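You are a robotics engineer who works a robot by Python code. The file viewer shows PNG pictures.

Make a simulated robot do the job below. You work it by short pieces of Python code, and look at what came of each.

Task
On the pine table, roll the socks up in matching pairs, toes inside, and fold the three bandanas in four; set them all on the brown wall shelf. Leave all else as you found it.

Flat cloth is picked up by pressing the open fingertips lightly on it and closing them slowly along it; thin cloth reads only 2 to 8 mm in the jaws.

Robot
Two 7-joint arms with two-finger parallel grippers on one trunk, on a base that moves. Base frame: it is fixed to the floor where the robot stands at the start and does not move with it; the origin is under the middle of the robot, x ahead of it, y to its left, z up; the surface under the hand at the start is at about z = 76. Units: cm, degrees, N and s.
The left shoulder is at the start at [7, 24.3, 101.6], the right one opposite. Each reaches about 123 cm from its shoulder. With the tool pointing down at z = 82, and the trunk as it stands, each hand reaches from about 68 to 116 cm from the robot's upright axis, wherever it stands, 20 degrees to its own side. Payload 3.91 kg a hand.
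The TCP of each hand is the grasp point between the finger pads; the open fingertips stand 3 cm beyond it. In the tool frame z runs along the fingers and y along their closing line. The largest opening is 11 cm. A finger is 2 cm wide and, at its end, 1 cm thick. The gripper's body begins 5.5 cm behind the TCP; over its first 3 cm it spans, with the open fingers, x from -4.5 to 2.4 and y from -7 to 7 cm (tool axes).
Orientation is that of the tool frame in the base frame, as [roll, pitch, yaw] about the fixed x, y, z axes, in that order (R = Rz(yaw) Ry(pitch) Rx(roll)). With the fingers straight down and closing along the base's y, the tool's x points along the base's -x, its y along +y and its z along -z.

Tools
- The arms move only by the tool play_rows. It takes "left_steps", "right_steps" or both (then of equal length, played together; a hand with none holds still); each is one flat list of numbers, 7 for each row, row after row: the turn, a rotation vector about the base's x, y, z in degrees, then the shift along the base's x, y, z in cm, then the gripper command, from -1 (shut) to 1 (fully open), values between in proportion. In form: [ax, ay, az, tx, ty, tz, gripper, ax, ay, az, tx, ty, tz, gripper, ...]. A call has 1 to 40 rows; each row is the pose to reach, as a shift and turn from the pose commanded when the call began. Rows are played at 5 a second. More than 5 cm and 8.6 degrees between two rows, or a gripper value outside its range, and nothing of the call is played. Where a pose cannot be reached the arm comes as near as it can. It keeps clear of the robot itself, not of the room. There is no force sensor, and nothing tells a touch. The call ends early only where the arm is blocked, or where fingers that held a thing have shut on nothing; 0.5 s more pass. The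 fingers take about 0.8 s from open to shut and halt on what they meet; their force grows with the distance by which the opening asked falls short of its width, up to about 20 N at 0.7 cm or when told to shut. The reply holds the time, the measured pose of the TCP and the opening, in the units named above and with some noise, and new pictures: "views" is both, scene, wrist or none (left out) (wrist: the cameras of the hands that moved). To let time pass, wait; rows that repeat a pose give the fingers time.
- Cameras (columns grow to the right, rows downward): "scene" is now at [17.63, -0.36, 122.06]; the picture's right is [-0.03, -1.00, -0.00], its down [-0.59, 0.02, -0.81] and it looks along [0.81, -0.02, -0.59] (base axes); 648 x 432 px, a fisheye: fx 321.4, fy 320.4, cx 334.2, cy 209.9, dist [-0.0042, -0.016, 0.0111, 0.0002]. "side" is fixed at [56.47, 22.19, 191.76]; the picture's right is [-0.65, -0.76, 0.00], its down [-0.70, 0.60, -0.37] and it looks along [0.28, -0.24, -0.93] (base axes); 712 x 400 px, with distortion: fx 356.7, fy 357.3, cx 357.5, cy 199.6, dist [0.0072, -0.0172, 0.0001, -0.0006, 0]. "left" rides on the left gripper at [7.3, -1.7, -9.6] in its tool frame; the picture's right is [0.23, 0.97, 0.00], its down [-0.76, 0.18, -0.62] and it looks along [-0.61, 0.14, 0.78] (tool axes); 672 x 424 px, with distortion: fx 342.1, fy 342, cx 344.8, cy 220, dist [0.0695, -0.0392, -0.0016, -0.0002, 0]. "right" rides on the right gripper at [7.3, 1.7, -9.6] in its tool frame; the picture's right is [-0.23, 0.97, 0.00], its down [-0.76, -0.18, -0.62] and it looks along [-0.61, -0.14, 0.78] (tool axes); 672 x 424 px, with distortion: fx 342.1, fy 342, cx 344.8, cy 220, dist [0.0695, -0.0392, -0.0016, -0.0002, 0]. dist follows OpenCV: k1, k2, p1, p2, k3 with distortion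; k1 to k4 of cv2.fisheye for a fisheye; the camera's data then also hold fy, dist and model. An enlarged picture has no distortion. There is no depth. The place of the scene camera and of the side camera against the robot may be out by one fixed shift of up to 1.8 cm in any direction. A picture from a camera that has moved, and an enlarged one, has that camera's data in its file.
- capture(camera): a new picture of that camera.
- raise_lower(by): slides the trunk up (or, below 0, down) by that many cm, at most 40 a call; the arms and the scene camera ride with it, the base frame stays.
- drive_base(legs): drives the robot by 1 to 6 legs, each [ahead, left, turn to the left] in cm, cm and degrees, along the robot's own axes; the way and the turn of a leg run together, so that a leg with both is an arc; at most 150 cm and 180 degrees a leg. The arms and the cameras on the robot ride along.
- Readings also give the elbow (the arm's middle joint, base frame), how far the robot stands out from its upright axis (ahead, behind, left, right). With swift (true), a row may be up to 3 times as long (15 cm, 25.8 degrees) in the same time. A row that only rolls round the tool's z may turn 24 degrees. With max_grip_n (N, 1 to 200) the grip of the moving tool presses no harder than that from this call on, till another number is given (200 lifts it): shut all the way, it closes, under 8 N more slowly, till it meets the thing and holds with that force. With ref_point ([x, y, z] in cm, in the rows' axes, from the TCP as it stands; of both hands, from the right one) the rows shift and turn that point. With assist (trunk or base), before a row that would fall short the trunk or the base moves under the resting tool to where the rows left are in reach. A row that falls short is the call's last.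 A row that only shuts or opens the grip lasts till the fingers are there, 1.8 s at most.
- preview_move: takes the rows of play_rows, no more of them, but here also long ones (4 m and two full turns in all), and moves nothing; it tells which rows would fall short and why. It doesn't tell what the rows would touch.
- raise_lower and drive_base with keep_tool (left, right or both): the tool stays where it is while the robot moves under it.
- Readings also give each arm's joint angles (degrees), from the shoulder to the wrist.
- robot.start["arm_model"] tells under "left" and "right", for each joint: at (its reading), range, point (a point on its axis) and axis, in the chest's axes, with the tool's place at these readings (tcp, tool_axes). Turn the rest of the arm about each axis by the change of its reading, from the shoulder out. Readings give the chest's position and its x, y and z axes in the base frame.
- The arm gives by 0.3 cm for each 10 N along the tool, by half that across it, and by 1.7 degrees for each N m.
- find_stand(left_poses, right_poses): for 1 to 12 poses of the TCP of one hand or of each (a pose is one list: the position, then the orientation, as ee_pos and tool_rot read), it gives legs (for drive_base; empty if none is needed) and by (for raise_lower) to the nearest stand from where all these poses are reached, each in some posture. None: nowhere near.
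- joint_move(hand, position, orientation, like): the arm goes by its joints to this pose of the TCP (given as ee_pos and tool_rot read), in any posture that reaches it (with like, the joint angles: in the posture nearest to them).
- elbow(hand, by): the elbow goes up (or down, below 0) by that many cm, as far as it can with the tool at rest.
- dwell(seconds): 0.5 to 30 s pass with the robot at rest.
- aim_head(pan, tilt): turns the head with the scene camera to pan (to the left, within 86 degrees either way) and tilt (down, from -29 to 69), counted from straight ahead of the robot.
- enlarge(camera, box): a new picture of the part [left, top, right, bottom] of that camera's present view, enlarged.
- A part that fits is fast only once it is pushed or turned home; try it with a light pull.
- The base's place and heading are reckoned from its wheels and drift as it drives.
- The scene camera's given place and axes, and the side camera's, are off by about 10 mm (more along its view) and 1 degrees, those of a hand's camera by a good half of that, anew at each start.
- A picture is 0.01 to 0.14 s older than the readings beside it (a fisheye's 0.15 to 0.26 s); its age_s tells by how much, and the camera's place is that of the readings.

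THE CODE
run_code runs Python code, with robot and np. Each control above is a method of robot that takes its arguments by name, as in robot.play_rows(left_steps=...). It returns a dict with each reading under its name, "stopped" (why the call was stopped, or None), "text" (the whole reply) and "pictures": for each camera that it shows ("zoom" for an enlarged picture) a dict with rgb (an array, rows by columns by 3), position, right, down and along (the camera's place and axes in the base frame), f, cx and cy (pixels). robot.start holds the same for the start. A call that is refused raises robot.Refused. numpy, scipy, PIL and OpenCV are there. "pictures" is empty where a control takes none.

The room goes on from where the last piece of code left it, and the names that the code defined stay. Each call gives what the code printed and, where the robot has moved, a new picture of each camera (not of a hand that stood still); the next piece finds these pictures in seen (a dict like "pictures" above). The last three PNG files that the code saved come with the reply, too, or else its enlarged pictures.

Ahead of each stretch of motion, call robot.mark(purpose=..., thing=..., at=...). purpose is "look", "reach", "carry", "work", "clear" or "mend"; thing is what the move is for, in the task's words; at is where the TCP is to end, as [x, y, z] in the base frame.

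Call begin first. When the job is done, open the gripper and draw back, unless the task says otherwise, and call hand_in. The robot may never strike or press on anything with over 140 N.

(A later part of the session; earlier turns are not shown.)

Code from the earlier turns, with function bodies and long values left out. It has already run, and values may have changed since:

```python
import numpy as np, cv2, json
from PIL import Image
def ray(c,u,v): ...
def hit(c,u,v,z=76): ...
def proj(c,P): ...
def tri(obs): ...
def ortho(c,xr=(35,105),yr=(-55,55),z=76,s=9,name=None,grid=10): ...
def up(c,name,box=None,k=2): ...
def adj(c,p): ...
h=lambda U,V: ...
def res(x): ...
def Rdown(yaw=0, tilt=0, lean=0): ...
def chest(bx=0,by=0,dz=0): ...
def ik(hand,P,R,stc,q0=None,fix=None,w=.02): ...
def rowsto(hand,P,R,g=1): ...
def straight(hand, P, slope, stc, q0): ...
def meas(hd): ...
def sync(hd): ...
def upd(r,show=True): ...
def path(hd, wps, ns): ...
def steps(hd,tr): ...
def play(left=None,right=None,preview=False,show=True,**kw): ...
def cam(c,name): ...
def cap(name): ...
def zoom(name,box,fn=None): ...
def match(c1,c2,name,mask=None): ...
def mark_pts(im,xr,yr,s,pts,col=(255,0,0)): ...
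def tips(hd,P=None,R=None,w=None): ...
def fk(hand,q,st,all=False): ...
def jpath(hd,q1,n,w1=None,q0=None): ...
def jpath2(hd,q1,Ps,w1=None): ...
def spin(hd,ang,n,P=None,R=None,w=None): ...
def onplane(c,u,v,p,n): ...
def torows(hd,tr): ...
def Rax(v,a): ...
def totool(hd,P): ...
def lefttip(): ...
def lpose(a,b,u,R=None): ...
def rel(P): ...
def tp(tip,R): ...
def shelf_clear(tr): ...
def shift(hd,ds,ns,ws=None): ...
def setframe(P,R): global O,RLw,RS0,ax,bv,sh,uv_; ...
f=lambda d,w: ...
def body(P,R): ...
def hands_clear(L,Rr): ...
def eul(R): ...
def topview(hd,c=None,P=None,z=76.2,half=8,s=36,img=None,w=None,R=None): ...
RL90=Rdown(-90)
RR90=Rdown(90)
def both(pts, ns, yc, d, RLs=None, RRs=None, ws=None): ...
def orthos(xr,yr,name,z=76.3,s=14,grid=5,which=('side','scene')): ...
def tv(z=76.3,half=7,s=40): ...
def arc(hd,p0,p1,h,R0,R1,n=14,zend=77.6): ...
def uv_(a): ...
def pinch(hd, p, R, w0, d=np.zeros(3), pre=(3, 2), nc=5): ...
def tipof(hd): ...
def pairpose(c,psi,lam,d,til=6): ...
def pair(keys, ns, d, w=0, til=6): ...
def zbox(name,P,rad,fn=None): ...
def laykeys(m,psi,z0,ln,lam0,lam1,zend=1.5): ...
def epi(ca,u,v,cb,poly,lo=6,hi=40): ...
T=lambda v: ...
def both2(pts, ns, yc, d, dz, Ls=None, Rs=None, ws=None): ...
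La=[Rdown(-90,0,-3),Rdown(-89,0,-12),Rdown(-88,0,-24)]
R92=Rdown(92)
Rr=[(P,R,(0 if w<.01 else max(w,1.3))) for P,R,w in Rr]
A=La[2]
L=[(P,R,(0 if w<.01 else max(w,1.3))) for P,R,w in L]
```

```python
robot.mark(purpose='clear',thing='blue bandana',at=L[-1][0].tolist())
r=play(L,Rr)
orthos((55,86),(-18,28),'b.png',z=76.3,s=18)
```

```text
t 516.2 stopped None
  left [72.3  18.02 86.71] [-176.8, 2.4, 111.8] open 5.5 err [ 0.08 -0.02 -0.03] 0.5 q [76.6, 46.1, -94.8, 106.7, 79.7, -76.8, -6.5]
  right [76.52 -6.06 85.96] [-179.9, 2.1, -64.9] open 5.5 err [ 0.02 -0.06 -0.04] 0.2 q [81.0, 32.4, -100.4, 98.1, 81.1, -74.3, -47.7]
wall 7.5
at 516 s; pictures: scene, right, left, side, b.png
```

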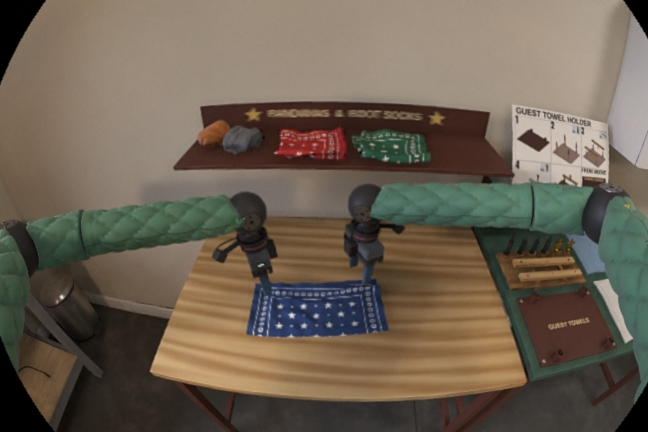

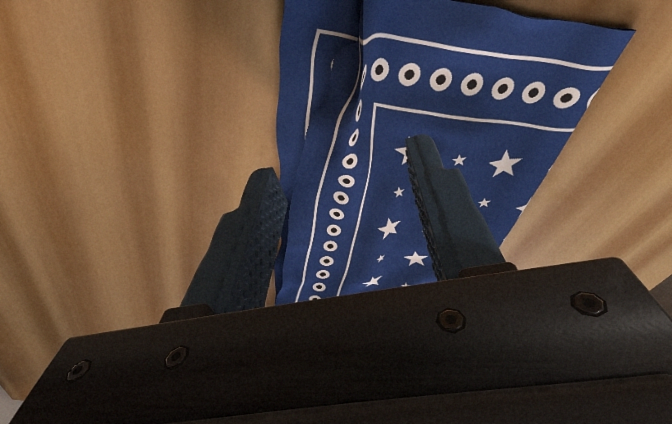

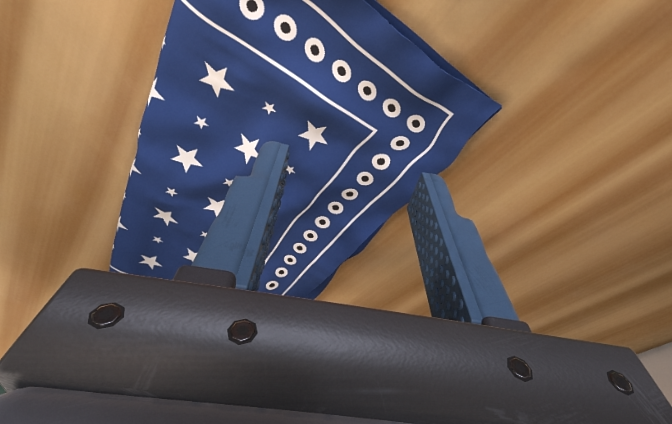

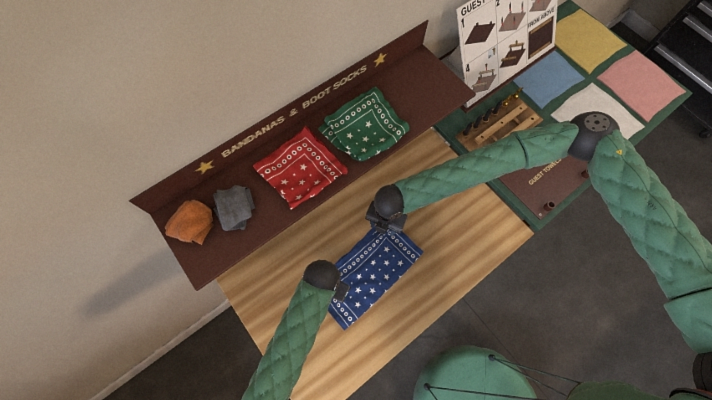

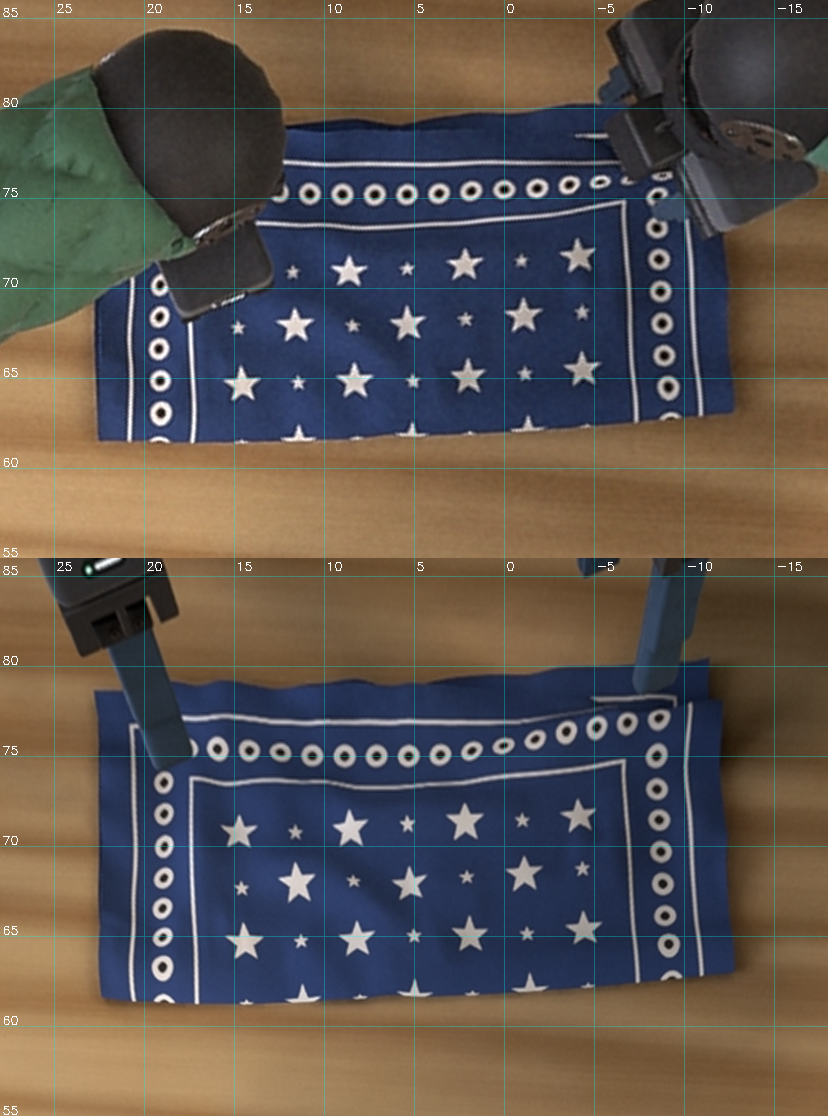

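```python
RN=Rdown(1.2,6);RF=Rdown(181.2,6)
pn=np.array([64.8,5.15,78.6]);pf=np.array([76.6,5.4,78.6])
L=path('left',[(tp([65,12,83],RN),Rdown(-24,5),6.6),(tp(pn,RN),RN,6.6)],[6,5])
Rr=path('right',[(tp([77.3,0,82],RF),Rdown(158,5),6.6),(tp(pf,RF),RF,6.6)],[6,5])
print(hands_clear(L,Rr),shelf_clear(Rr));play(L,Rr,preview=True)
robot.mark(purpose='reach',thing='blue bandana',at=L[-1][0].tolist())
r=play(L,Rr)
tv()
```

```text
3.9 2.7
{'left': [2.1, 7.4], 'right': [1.6, 7.2]} every row is in reach
t 519.4 stopped None
  left [64.52  5.05 81.52] [-179.7, 6.3, -178.9] open 6.7 err [ 0.03 -0.09 -0.06] 0.4 q [66.9, 36.0, -92.2, 114.0, 59.6, -82.2, 81.6]
  right [76.95  5.45 81.56] [179.9, 6.1, 1.4] open 6.6 err [ 0.04  0.04 -0.02] 0.3 q [79.3, 18.8, -102.4, 86.6, 85.7, -75.9, -112.6]
wall 2.9
at 519 s; pictures: scene, right, left, side, a.png
```

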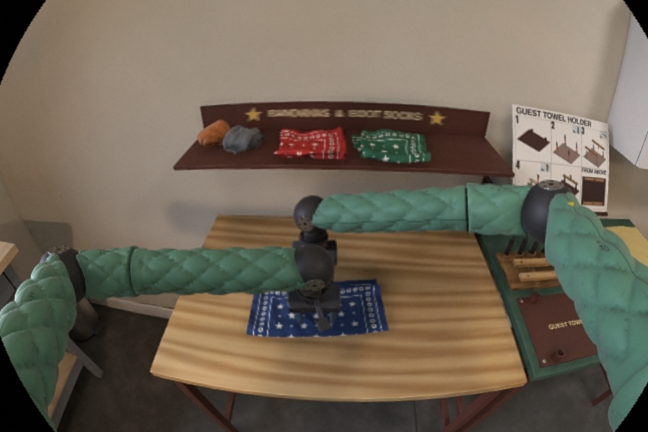

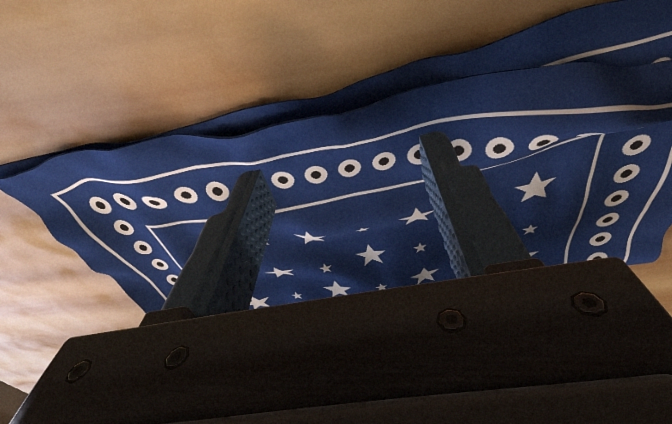

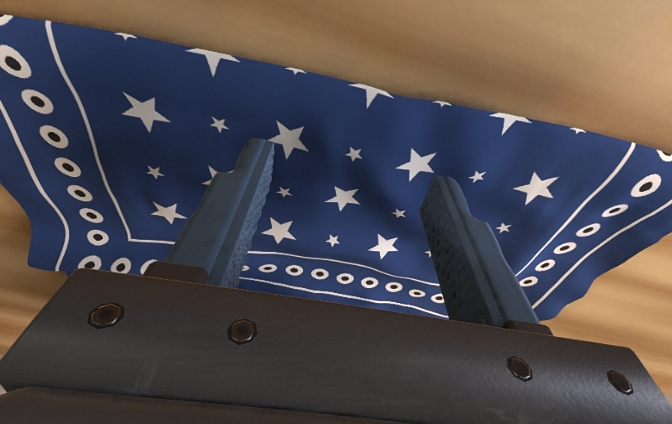

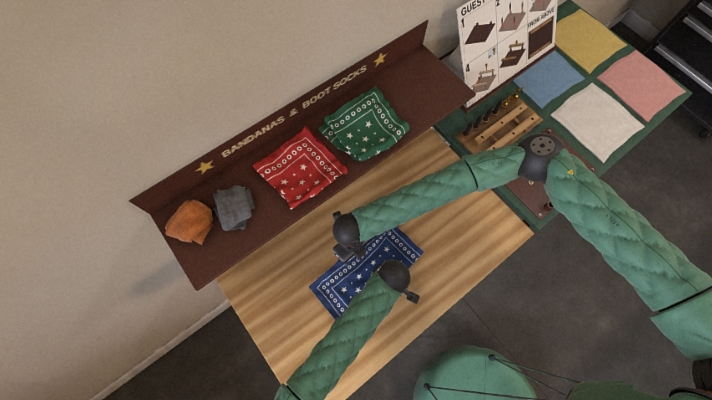

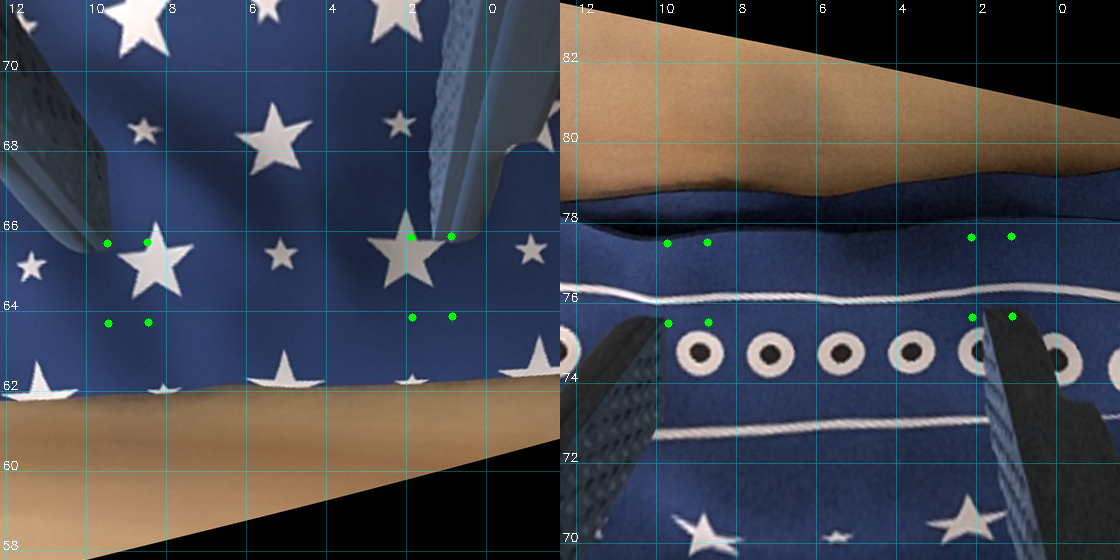

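```python
pn=np.array([64.7,5.15,76.1]);pf=np.array([76.35,5.4,76.1])
L=pinch('left',pn,RN,6.6,pre=(2,2),nc=7);Rr=pinch('right',pf,RF,6.6,pre=(2,2),nc=7)
print(hands_clear(L,Rr))
r=play(L,Rr)
zr=zoom('right',[240,40,440,220],'a.png');zl=zoom('left',[250,50,450,230],'b.png')
```

```text
3.8
t 528.7 stopped None
  left [64.39  5.08 79.34] [-179.6, 6.3, -179.1] open 0.44 err [ 0.   -0.06  0.26] 0.6 q [65.9, 35.7, -93.4, 112.7, 58.3, -80.4, 81.3]
  right [76.73  5.46 79.36] [-180.0, 6.1, 1.4] open 0.48 err [0.07 0.05 0.28] 0.2 q [77.7, 18.5, -102.6, 85.4, 84.5, -74.9, -113.0]
wall 46.5
at 529 s; pictures: scene, right, left, side, a.png, b.png
```

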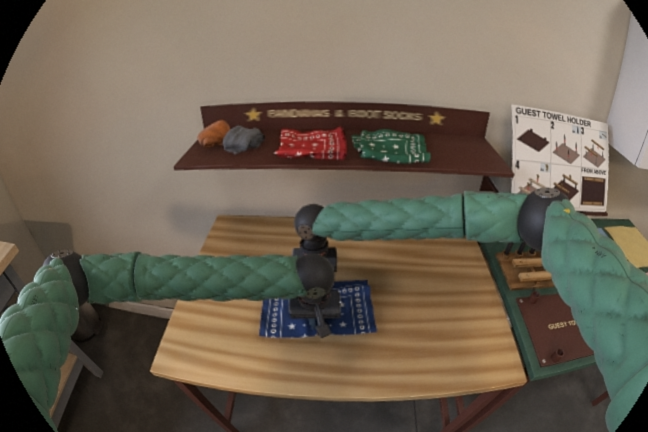

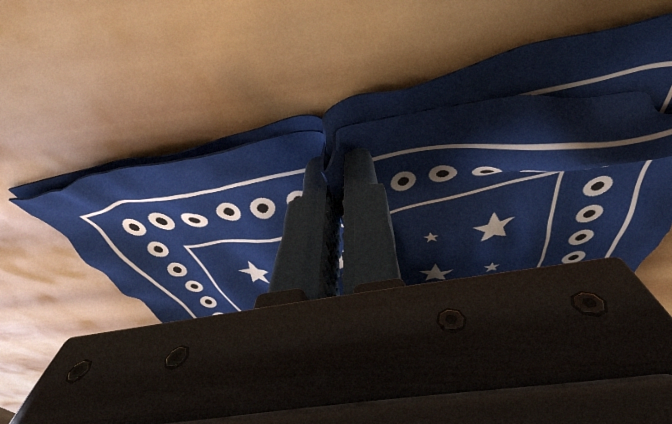

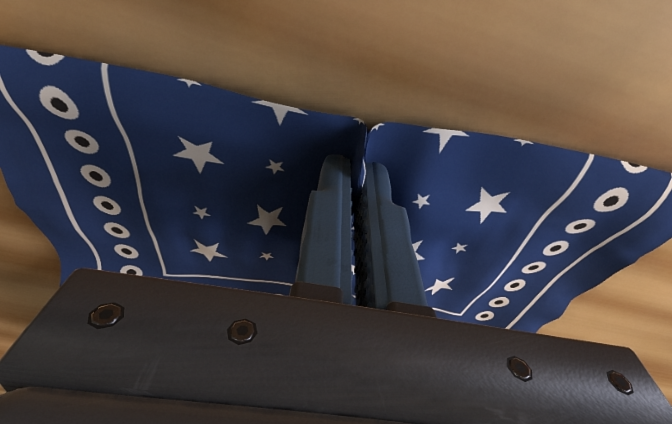

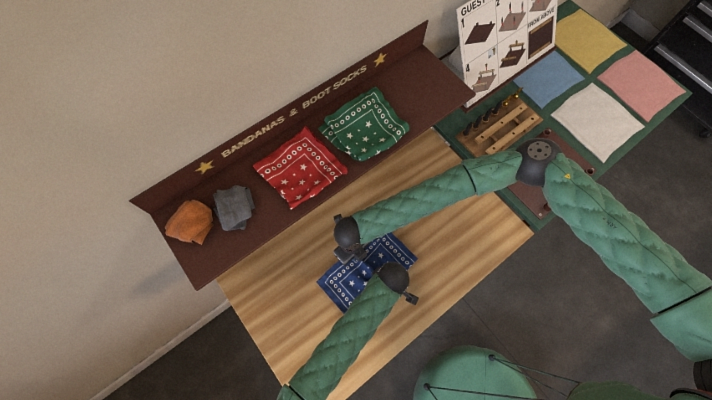

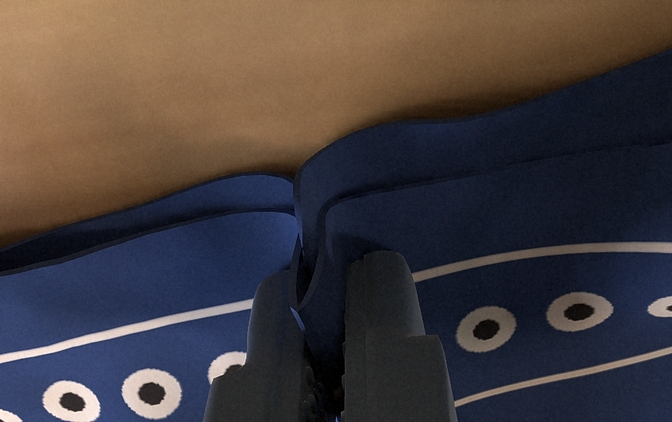

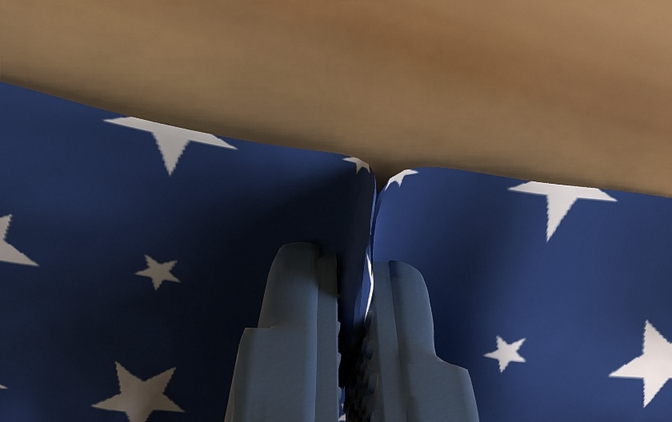

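```python
a,b=tipof('left'),tipof('right');m=(a+b)/2;dd=np.linalg.norm(b-a);psi0=np.degrees(np.arctan2(b[1]-a[1],b[0]-a[0]));print(m,dd,psi0)
keys=[[*m,psi0,0],[70,5.3,80,psi0,0],[67.5,5.2,88.5,psi0,0],[66,3,97,-10,0]]
L,Rr=pair(keys,[3,5,4],dd)
print(hands_clear(L,Rr),shelf_clear(Rr))
robot.mark(purpose='work',thing='blue bandana',at=L[-1][0].tolist())
r=play(L,Rr)
m=(tipof('left')+tipof('right'))/2
zr=zoom('right',[240,0,440,190],'a.png');zl=zoom('left',[250,0,450,190],'b.png');z1=zbox('scene',m-[0,0,7],11,'c.png')
```

```text
[70.525  5.275 76.1  ] 11.6526820946939 1.2293344864778928
3.8 1.8
t 531.6 stopped None
  left [ 60.02   3.98 100.02] [-179.7, 5.9, 169.8] open 0.33 err [ 0.07 -0.09  0.04] 0.4 q [78.1, 37.3, -85.6, 125.8, 74.4, -91.6, 77.3]
  right [72.06  1.92 99.95] [-179.9, 6.3, -9.9] open 0.47 err [ 0.01 -0.01 -0.03] 0.3 q [89.4, 27.1, -96.6, 102.3, 93.8, -83.7, -95.3]
wall 18.4
at 533 s; pictures: scene, right, left, side, a.png, b.png, c.png
```

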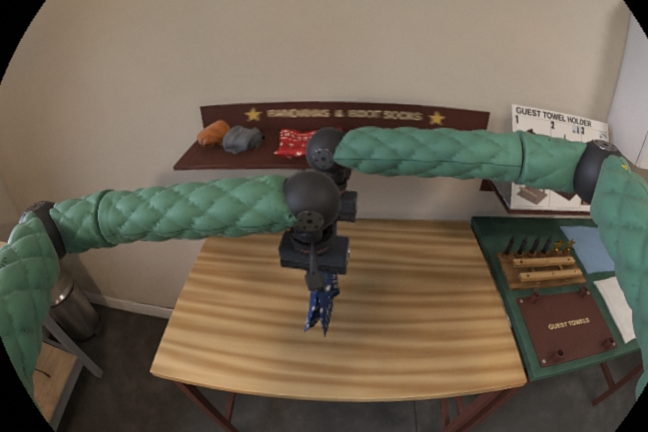

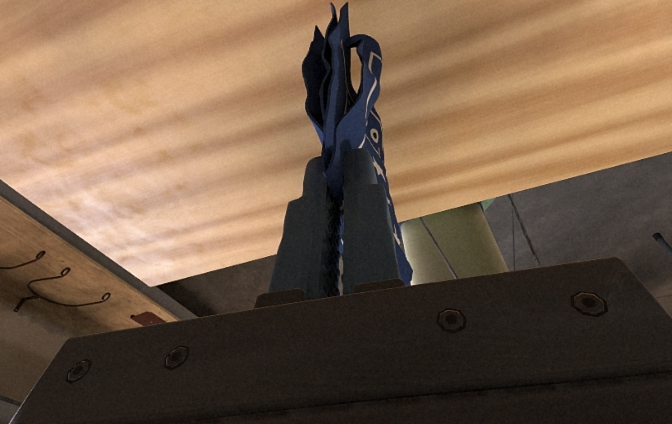

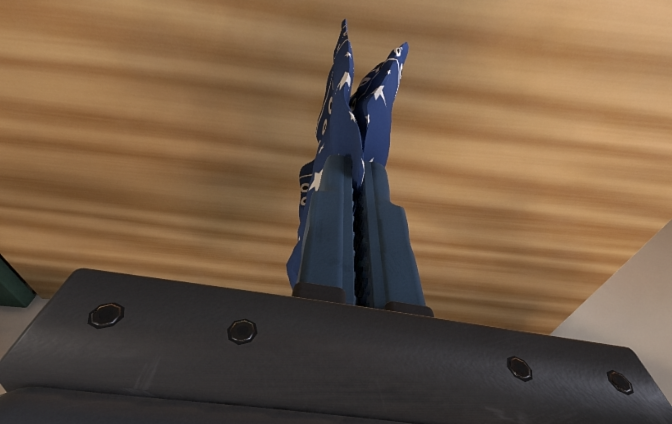

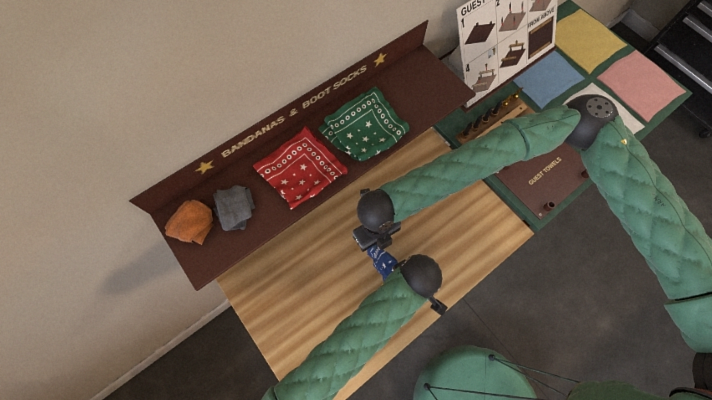

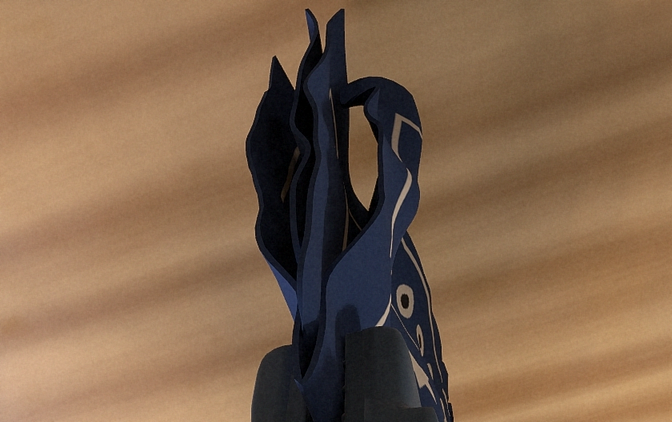

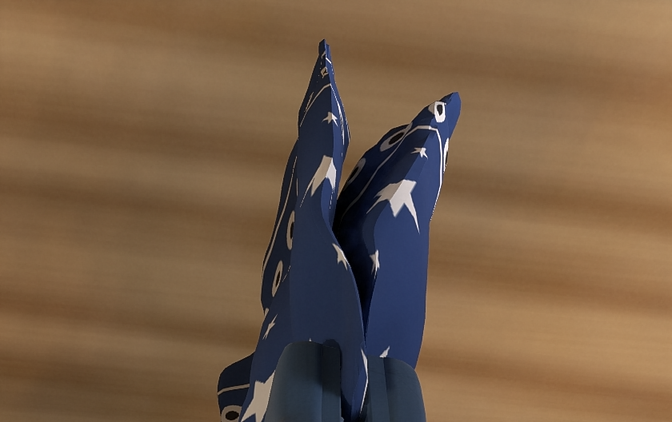

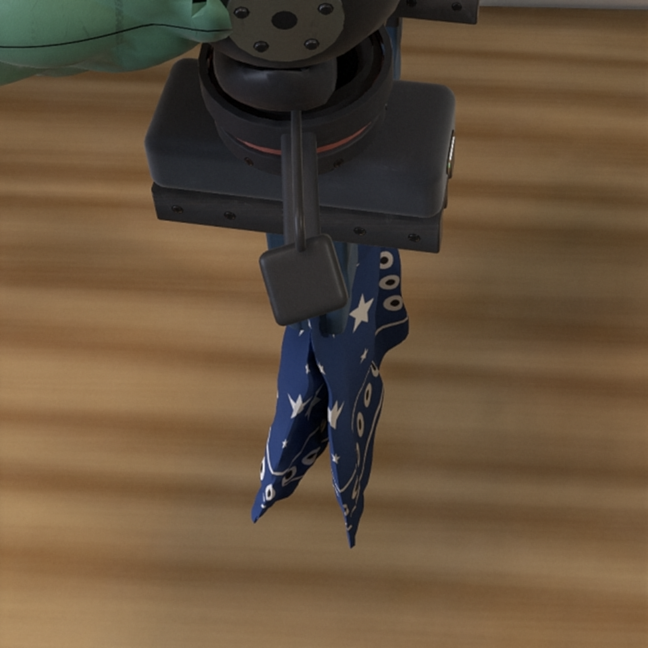

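```python
keys=[[*m,-10,0],[66,-6,110,-48,5],[70,-18,122,-84,14],[85,-29,127.5,-92.7,24],[103.5,-36.2,125.3,-92.7,30]]
L,Rr=pair(keys,[6,7,7,9],dd)
print(hands_clear(L,Rr),shelf_clear(L),shelf_clear(Rr));play(L,Rr,preview=True)
keys2=[keys[-1],[102.8,-36.15,122.2,-92.7,31],[99.8,-36,119.6,-92.7,34],[95.6,-35.8,115.8,-92.7,39],[92.3,-35.7,112.4,-92.7,44],[90.3,-35.6,110.3,-92.7,47]]
L2,Rr2=pair(keys2,[3,3,4,4,4],dd)
play(L[::3]+L2[::2],Rr[::3]+Rr2[::2],preview=True)
cs=cap('scene');c2=cap('side')
```

```text
3.8 15.0 2.3
{'left': [3.1, 7.6], 'right': [3.6, 7.6]} every row is in reach
{'left': [9.1, 20.6], 'right': [9.8, 20.6]} every row is in reach
at 533 s; pictures: scene, side
```

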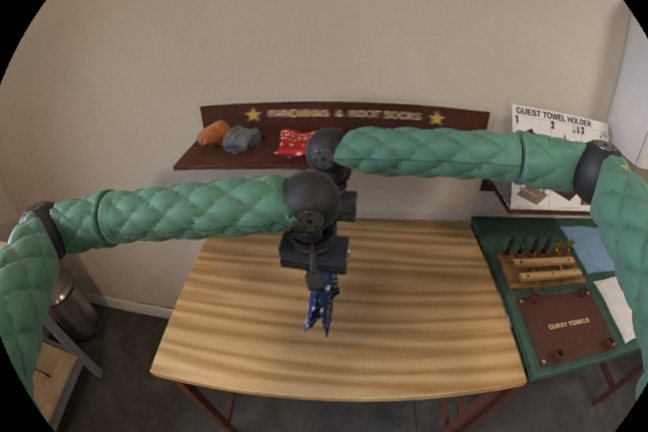

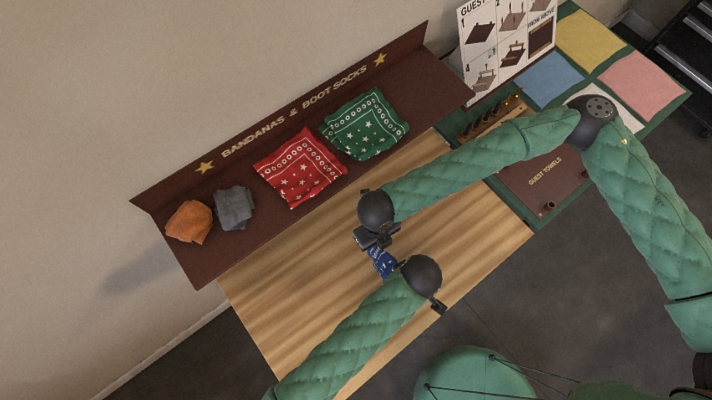

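```python
keys=[[*m,-10,0],[65.5,-8,110,-48,5],[69,-23,122,-84,14],[84,-34,127.8,-92.7,24],[103.5,-36.2,125.3,-92.7,30]]
L,Rr=pair(keys,[6,7,7,9],dd)
print(hands_clear(L,Rr),shelf_clear(L),shelf_clear(Rr));play(L,Rr,preview=True)
robot.mark(purpose='carry',thing='blue bandana',at=L[-1][0].tolist())
r=play(L,Rr)
m=(tipof('left')+tipof('right'))/2
z1=zbox('scene',m-[0,0,9],13,'a.png')
```

```text
3.8 15.0 2.4
{'left': [3.2, 7.6], 'right': [3.9, 7.6]} every row is in reach
t 540.5 stopped None
  left [102.39 -30.28 127.78] [150.1, 5.2, 84.1] open 0.33 err [ 0.09 -0.28 -0.1 ] 0.3 q [99.7, -12.3, -81.9, 38.7, 72.8, -76.1, -42.2]
  right [101.74 -42.29 127.81] [-149.8, 5.1, -89.6] open 0.47 err [ 0.02 -0.03 -0.07] 0.1 q [102.3, 47.7, -89.1, 73.8, 85.4, -72.3, -61.8]
wall 38.0
at 541 s; pictures: scene, right, left, side, a.png
```

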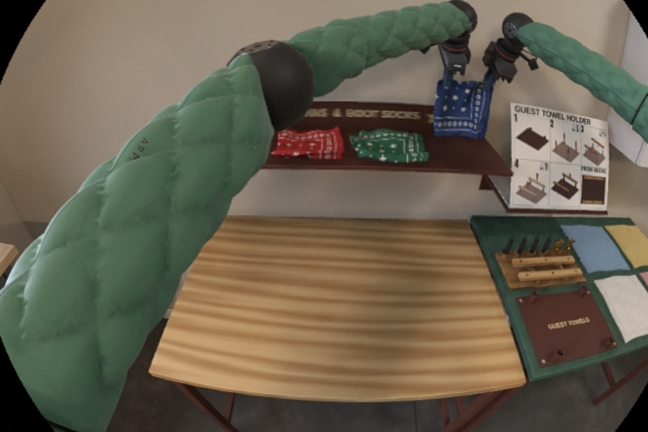

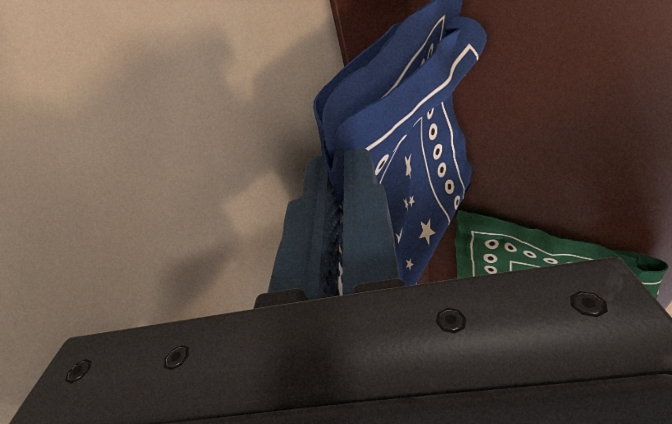

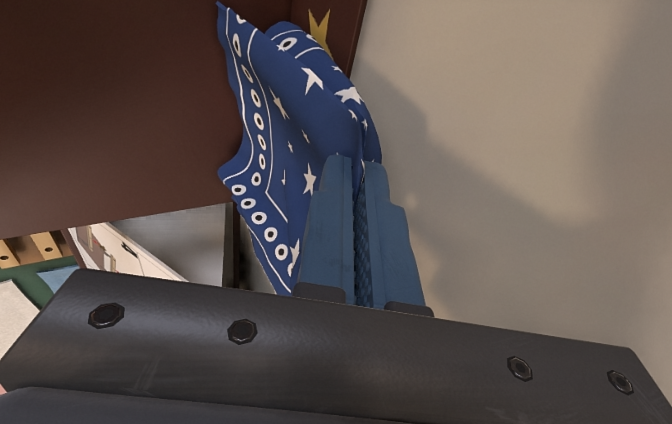

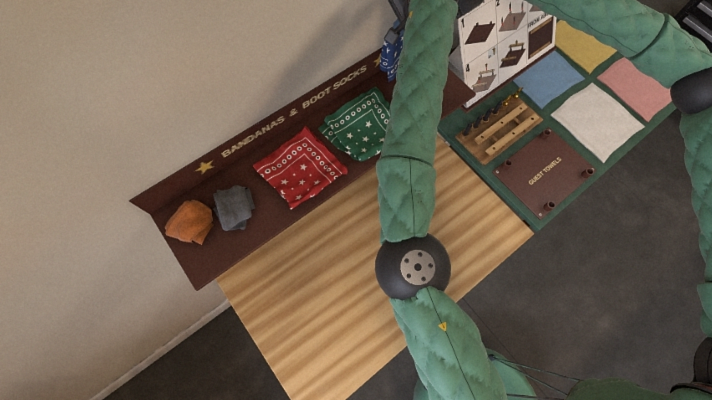

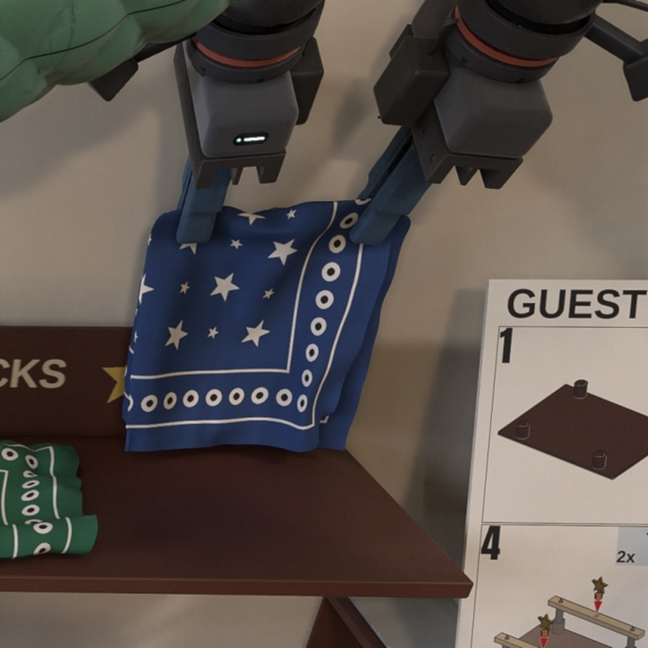

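```python
keys2=[[*m,-92.7,30],[102.8,-35.8,122.4,-92.7,31],[99.8,-35.5,119.8,-92.7,34],[95.6,-35.2,115.9,-92.7,39],[92.3,-35.0,112.4,-92.7,44],[90.3,-34.9,110.3,-92.7,47]]
L,Rr=pair(keys2,[3,3,4,4,4],dd)
robot.mark(purpose='carry',thing='blue bandana',at=L[-1][0].tolist())
r=play(L,Rr)
orthos((80,112),(-52,-15),'a.png',z=109.2,s=22,which=('side',))
```

```text
t 545.5 stopped None
  left [ 88.41 -28.78 112.37] [133.2, 4.1, 82.6] open 0.33 err [ 0.   -0.12  0.04] 0.5 q [93.0, 2.5, -94.4, 82.7, 47.1, -71.7, -6.1]
  right [ 87.86 -40.89 112.3 ] [-132.9, 3.9, -88.4] open 0.47 err [ 0.03  0.04 -0.03] 0.2 q [90.8, 65.4, -91.6, 107.0, 56.3, -52.8, -36.6]
wall 28.1
at 546 s; pictures: scene, right, left, side, a.png
```

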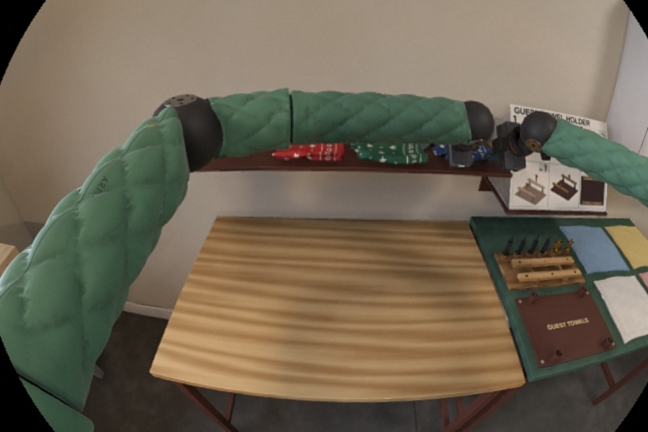

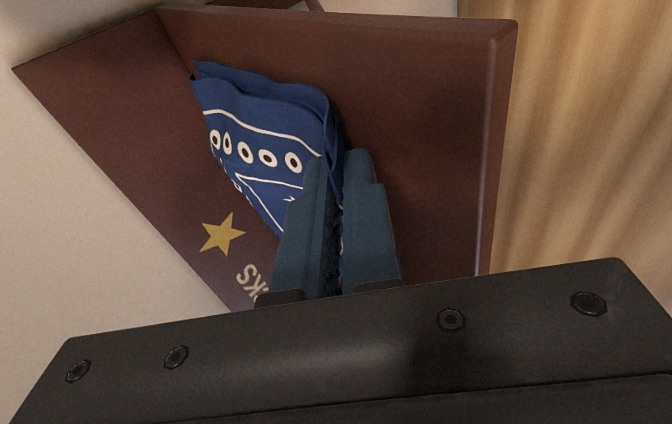

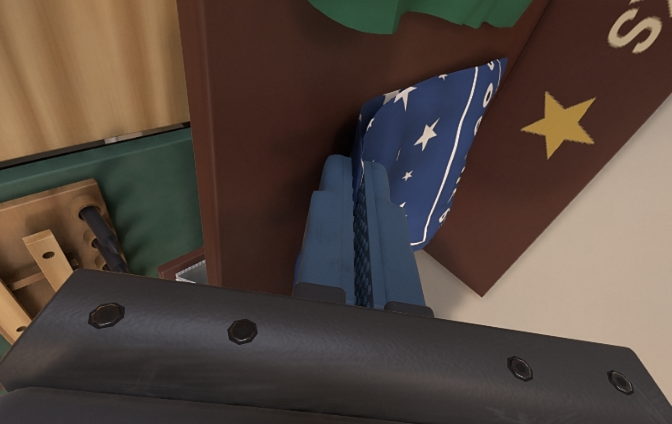

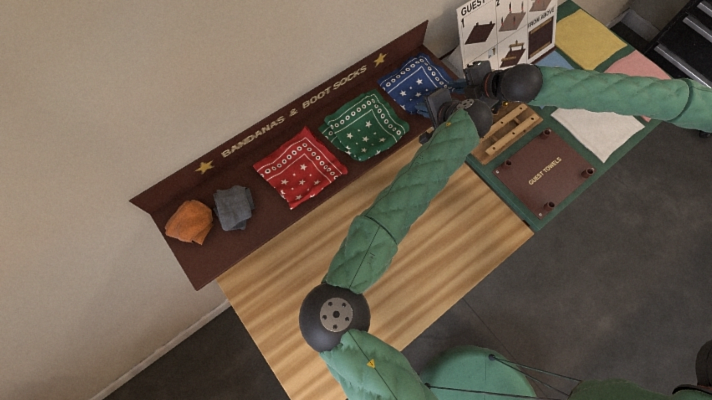

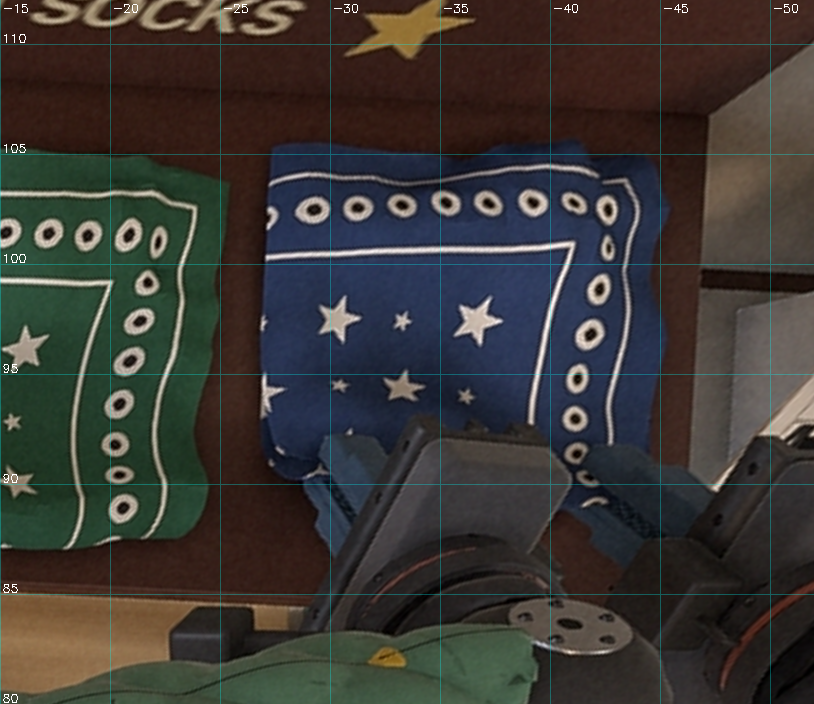

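```python
m=(tipof('left')+tipof('right'))/2
keys=[[*m,-92.7,47],[90.0,-34.9,110.9,-92.7,47],[84.6,-34.7,111.5,-92.7,47],[77,-30,111,-92.7,40],[68,-13,108,-91,25]]
L,Rr=pair(keys,[3,4,4,9],[dd,dd,dd,dd+8,48],w=[1.5,2.3,2.6,5,11])
print([shelf_clear([x]) for x in Rr][:10]);play(L,Rr,preview=True)
robot.mark(purpose='clear',thing='blue bandana',at=Rr[-1][0].tolist())
r=play(L,Rr)
orthos((80,114),(-50,45),'a.png',z=109.4,s=13,which=('side',))
cs=cap('scene');uv=proj(cs,[[86,43,107],[110,-47,120],[84,-47,107],[110,43,120]])
zs=zoom('scene',[uv[:,0].min(),uv[:,1].min(),uv[:,0].max(),uv[:,1].max()],'b.png')
```

```text
[np.float64(-0.6), np.float64(-0.4), np.float64(-0.3), np.float64(-0.1), np.float64(0.0), np.float64(0.2), np.float64(1.0), np.float64(2.8), np.float64(3.9), np.float64(5.0)]
{'left': [4.2, 2.3], 'right': [2.1, 2.3]} every row is in reach
t 550.2 stopped None
  left [ 67.22  11.25 110.69] [155.0, 5.3, 86.0] open 10.99 err [ 0.06 -0.08 -0.01] 0.5 q [93.2, 48.2, -91.6, 128.0, 68.3, -78.5, -10.5]
  right [ 66.36 -37.33 110.65] [-155.1, 5.6, -88.6] open 10.97 err [ 0.05 -0.04 -0.05] 0.3 q [93.2, 76.2, -91.5, 127.9, 74.7, -70.8, -35.7]
wall 10.0
at 550 s; pictures: scene, right, left, side, a.png, b.png
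```

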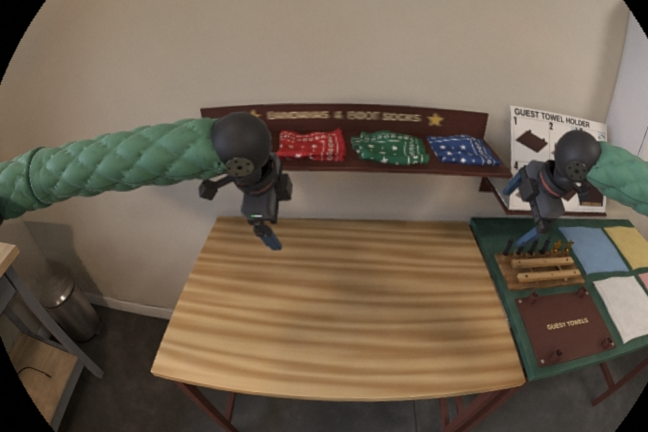

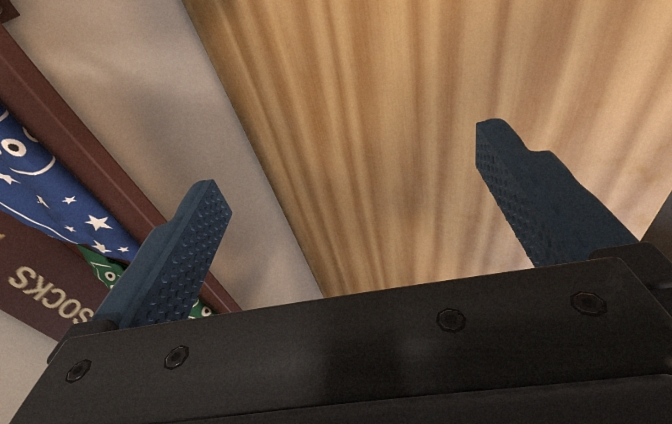

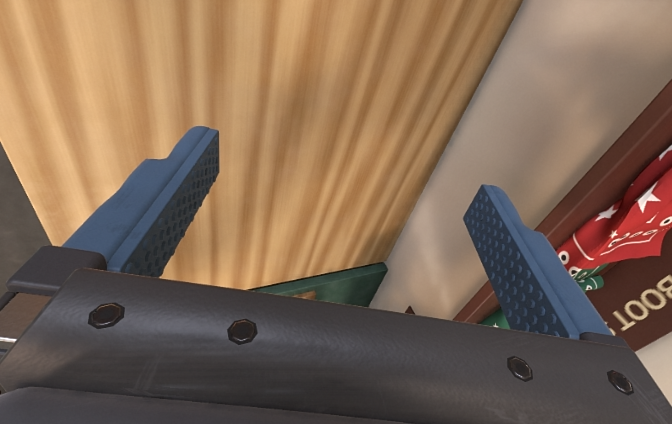

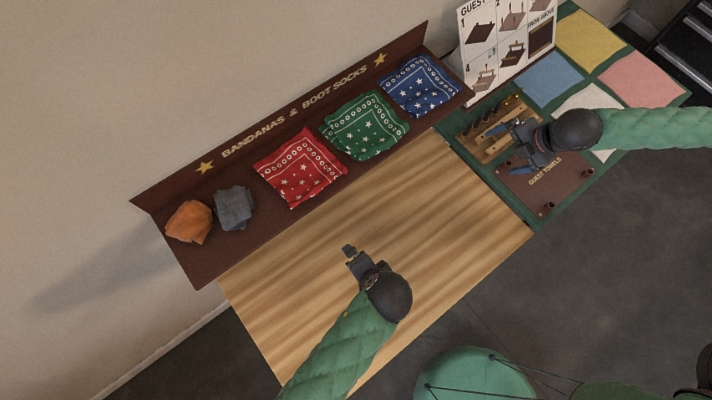

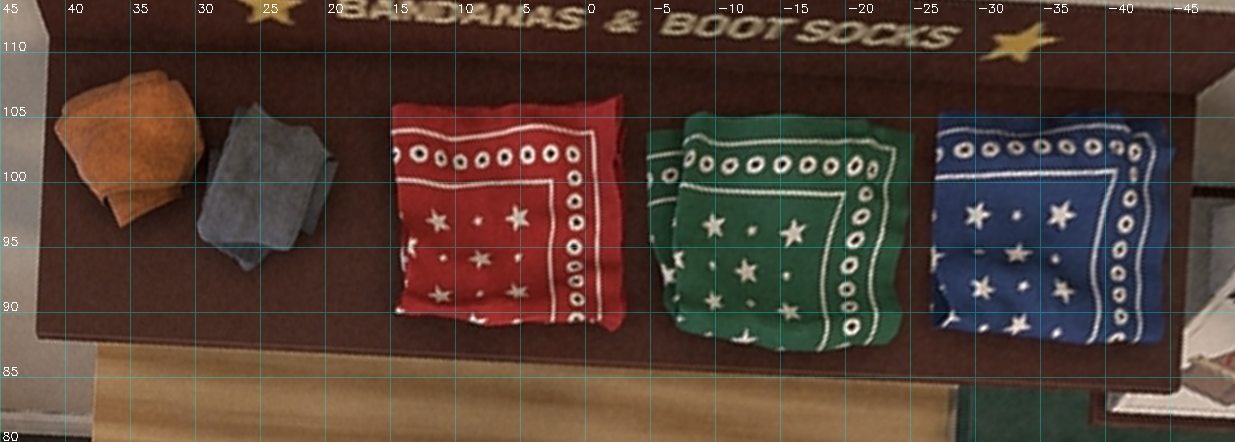

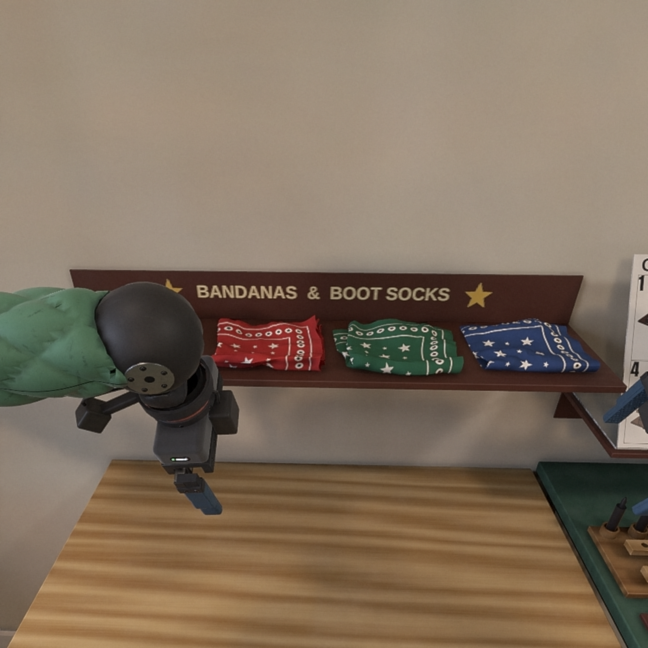

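```python
zs1=zbox('scene',[96,-35,110],9,'a.png');zs2=zbox('scene',[96,-15,110],9,'b.png');zd=zbox('side',[96,-26,110],16,'c.png')
```

```text
at 550 s; pictures: a.png, b.png, c.png
```

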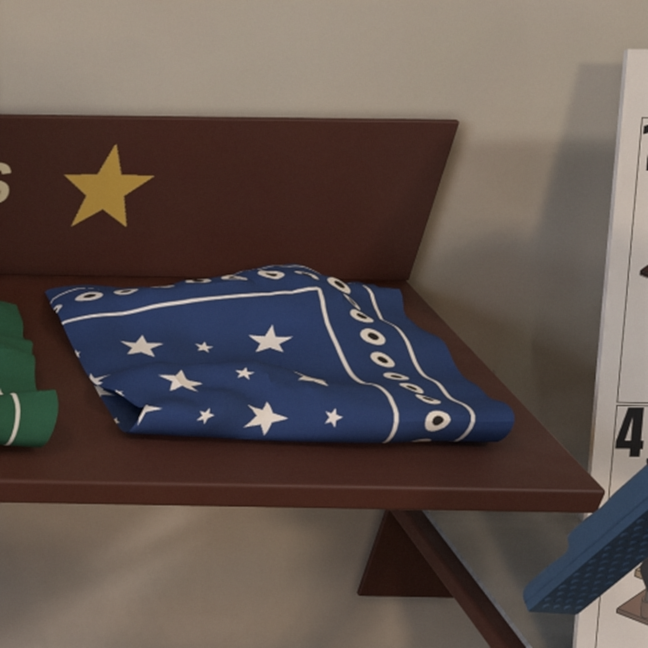

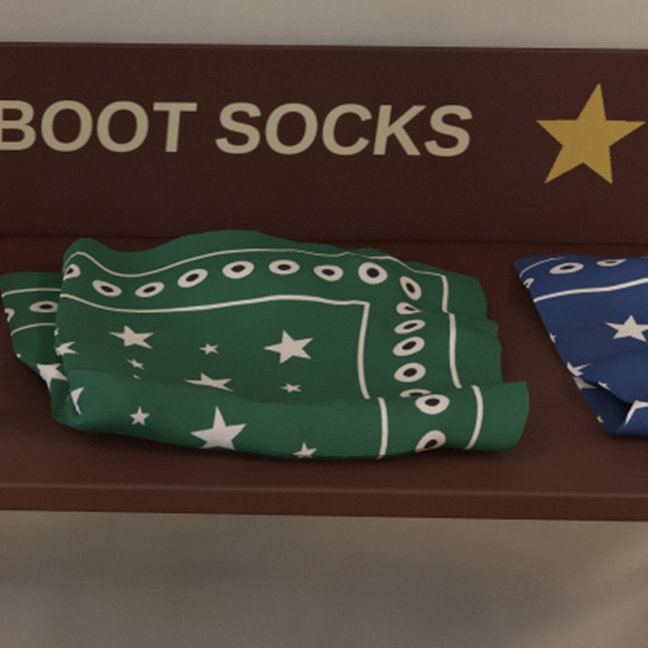

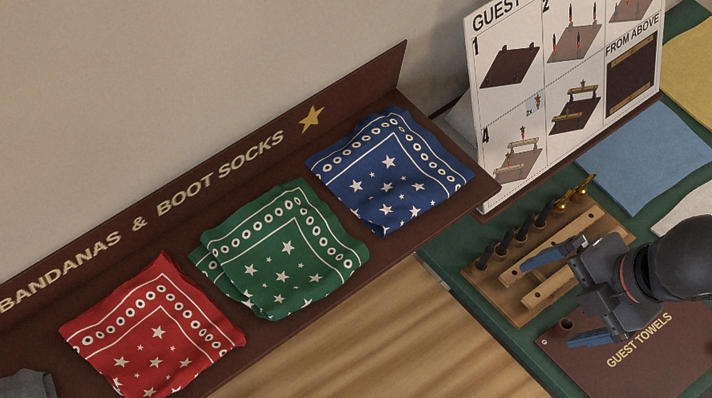

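```python
zd=zbox('side',[101,30,111],11,'a.png')
s0=robot.start['pictures']['side']['rgb'];s1=cap('side')['rgb']
Image.fromarray(cv2.resize(np.vstack([s0,s1]),None,fx=1.6,fy=1.6,interpolation=cv2.INTER_CUBIC)).save('b.png')
```

```text
at 550 s; pictures: a.png, b.png
```

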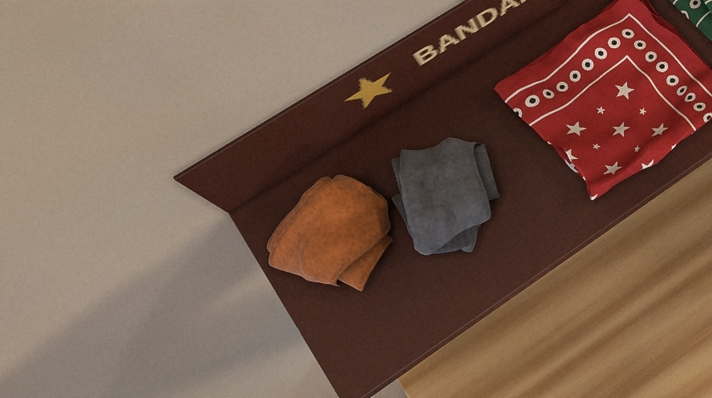

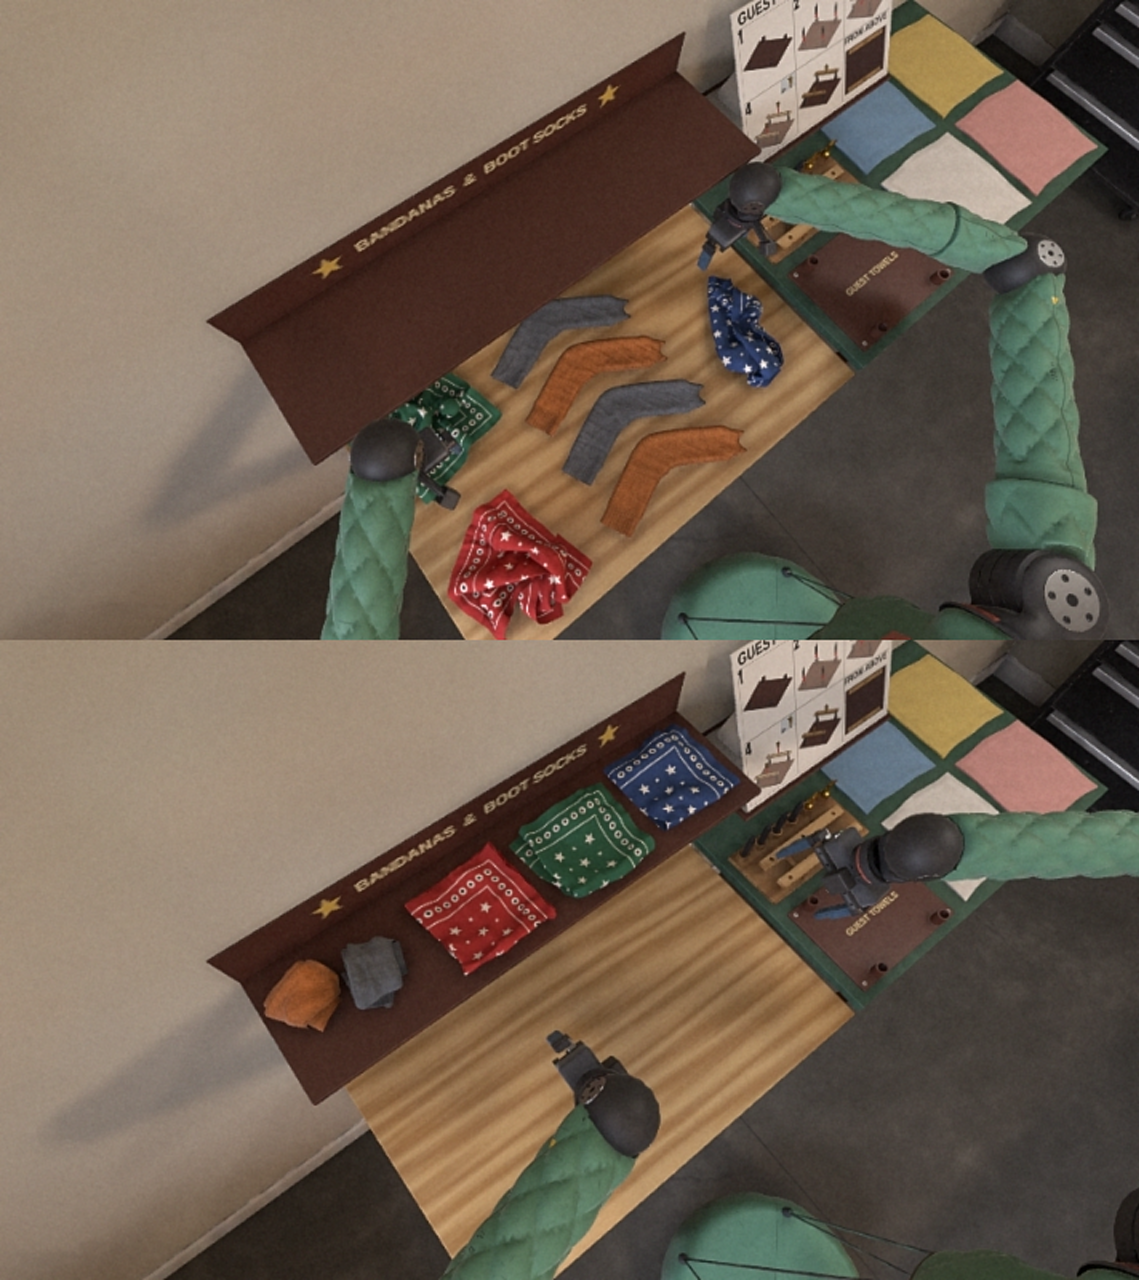

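Request:
hand_in()

```text
Handed in.
```

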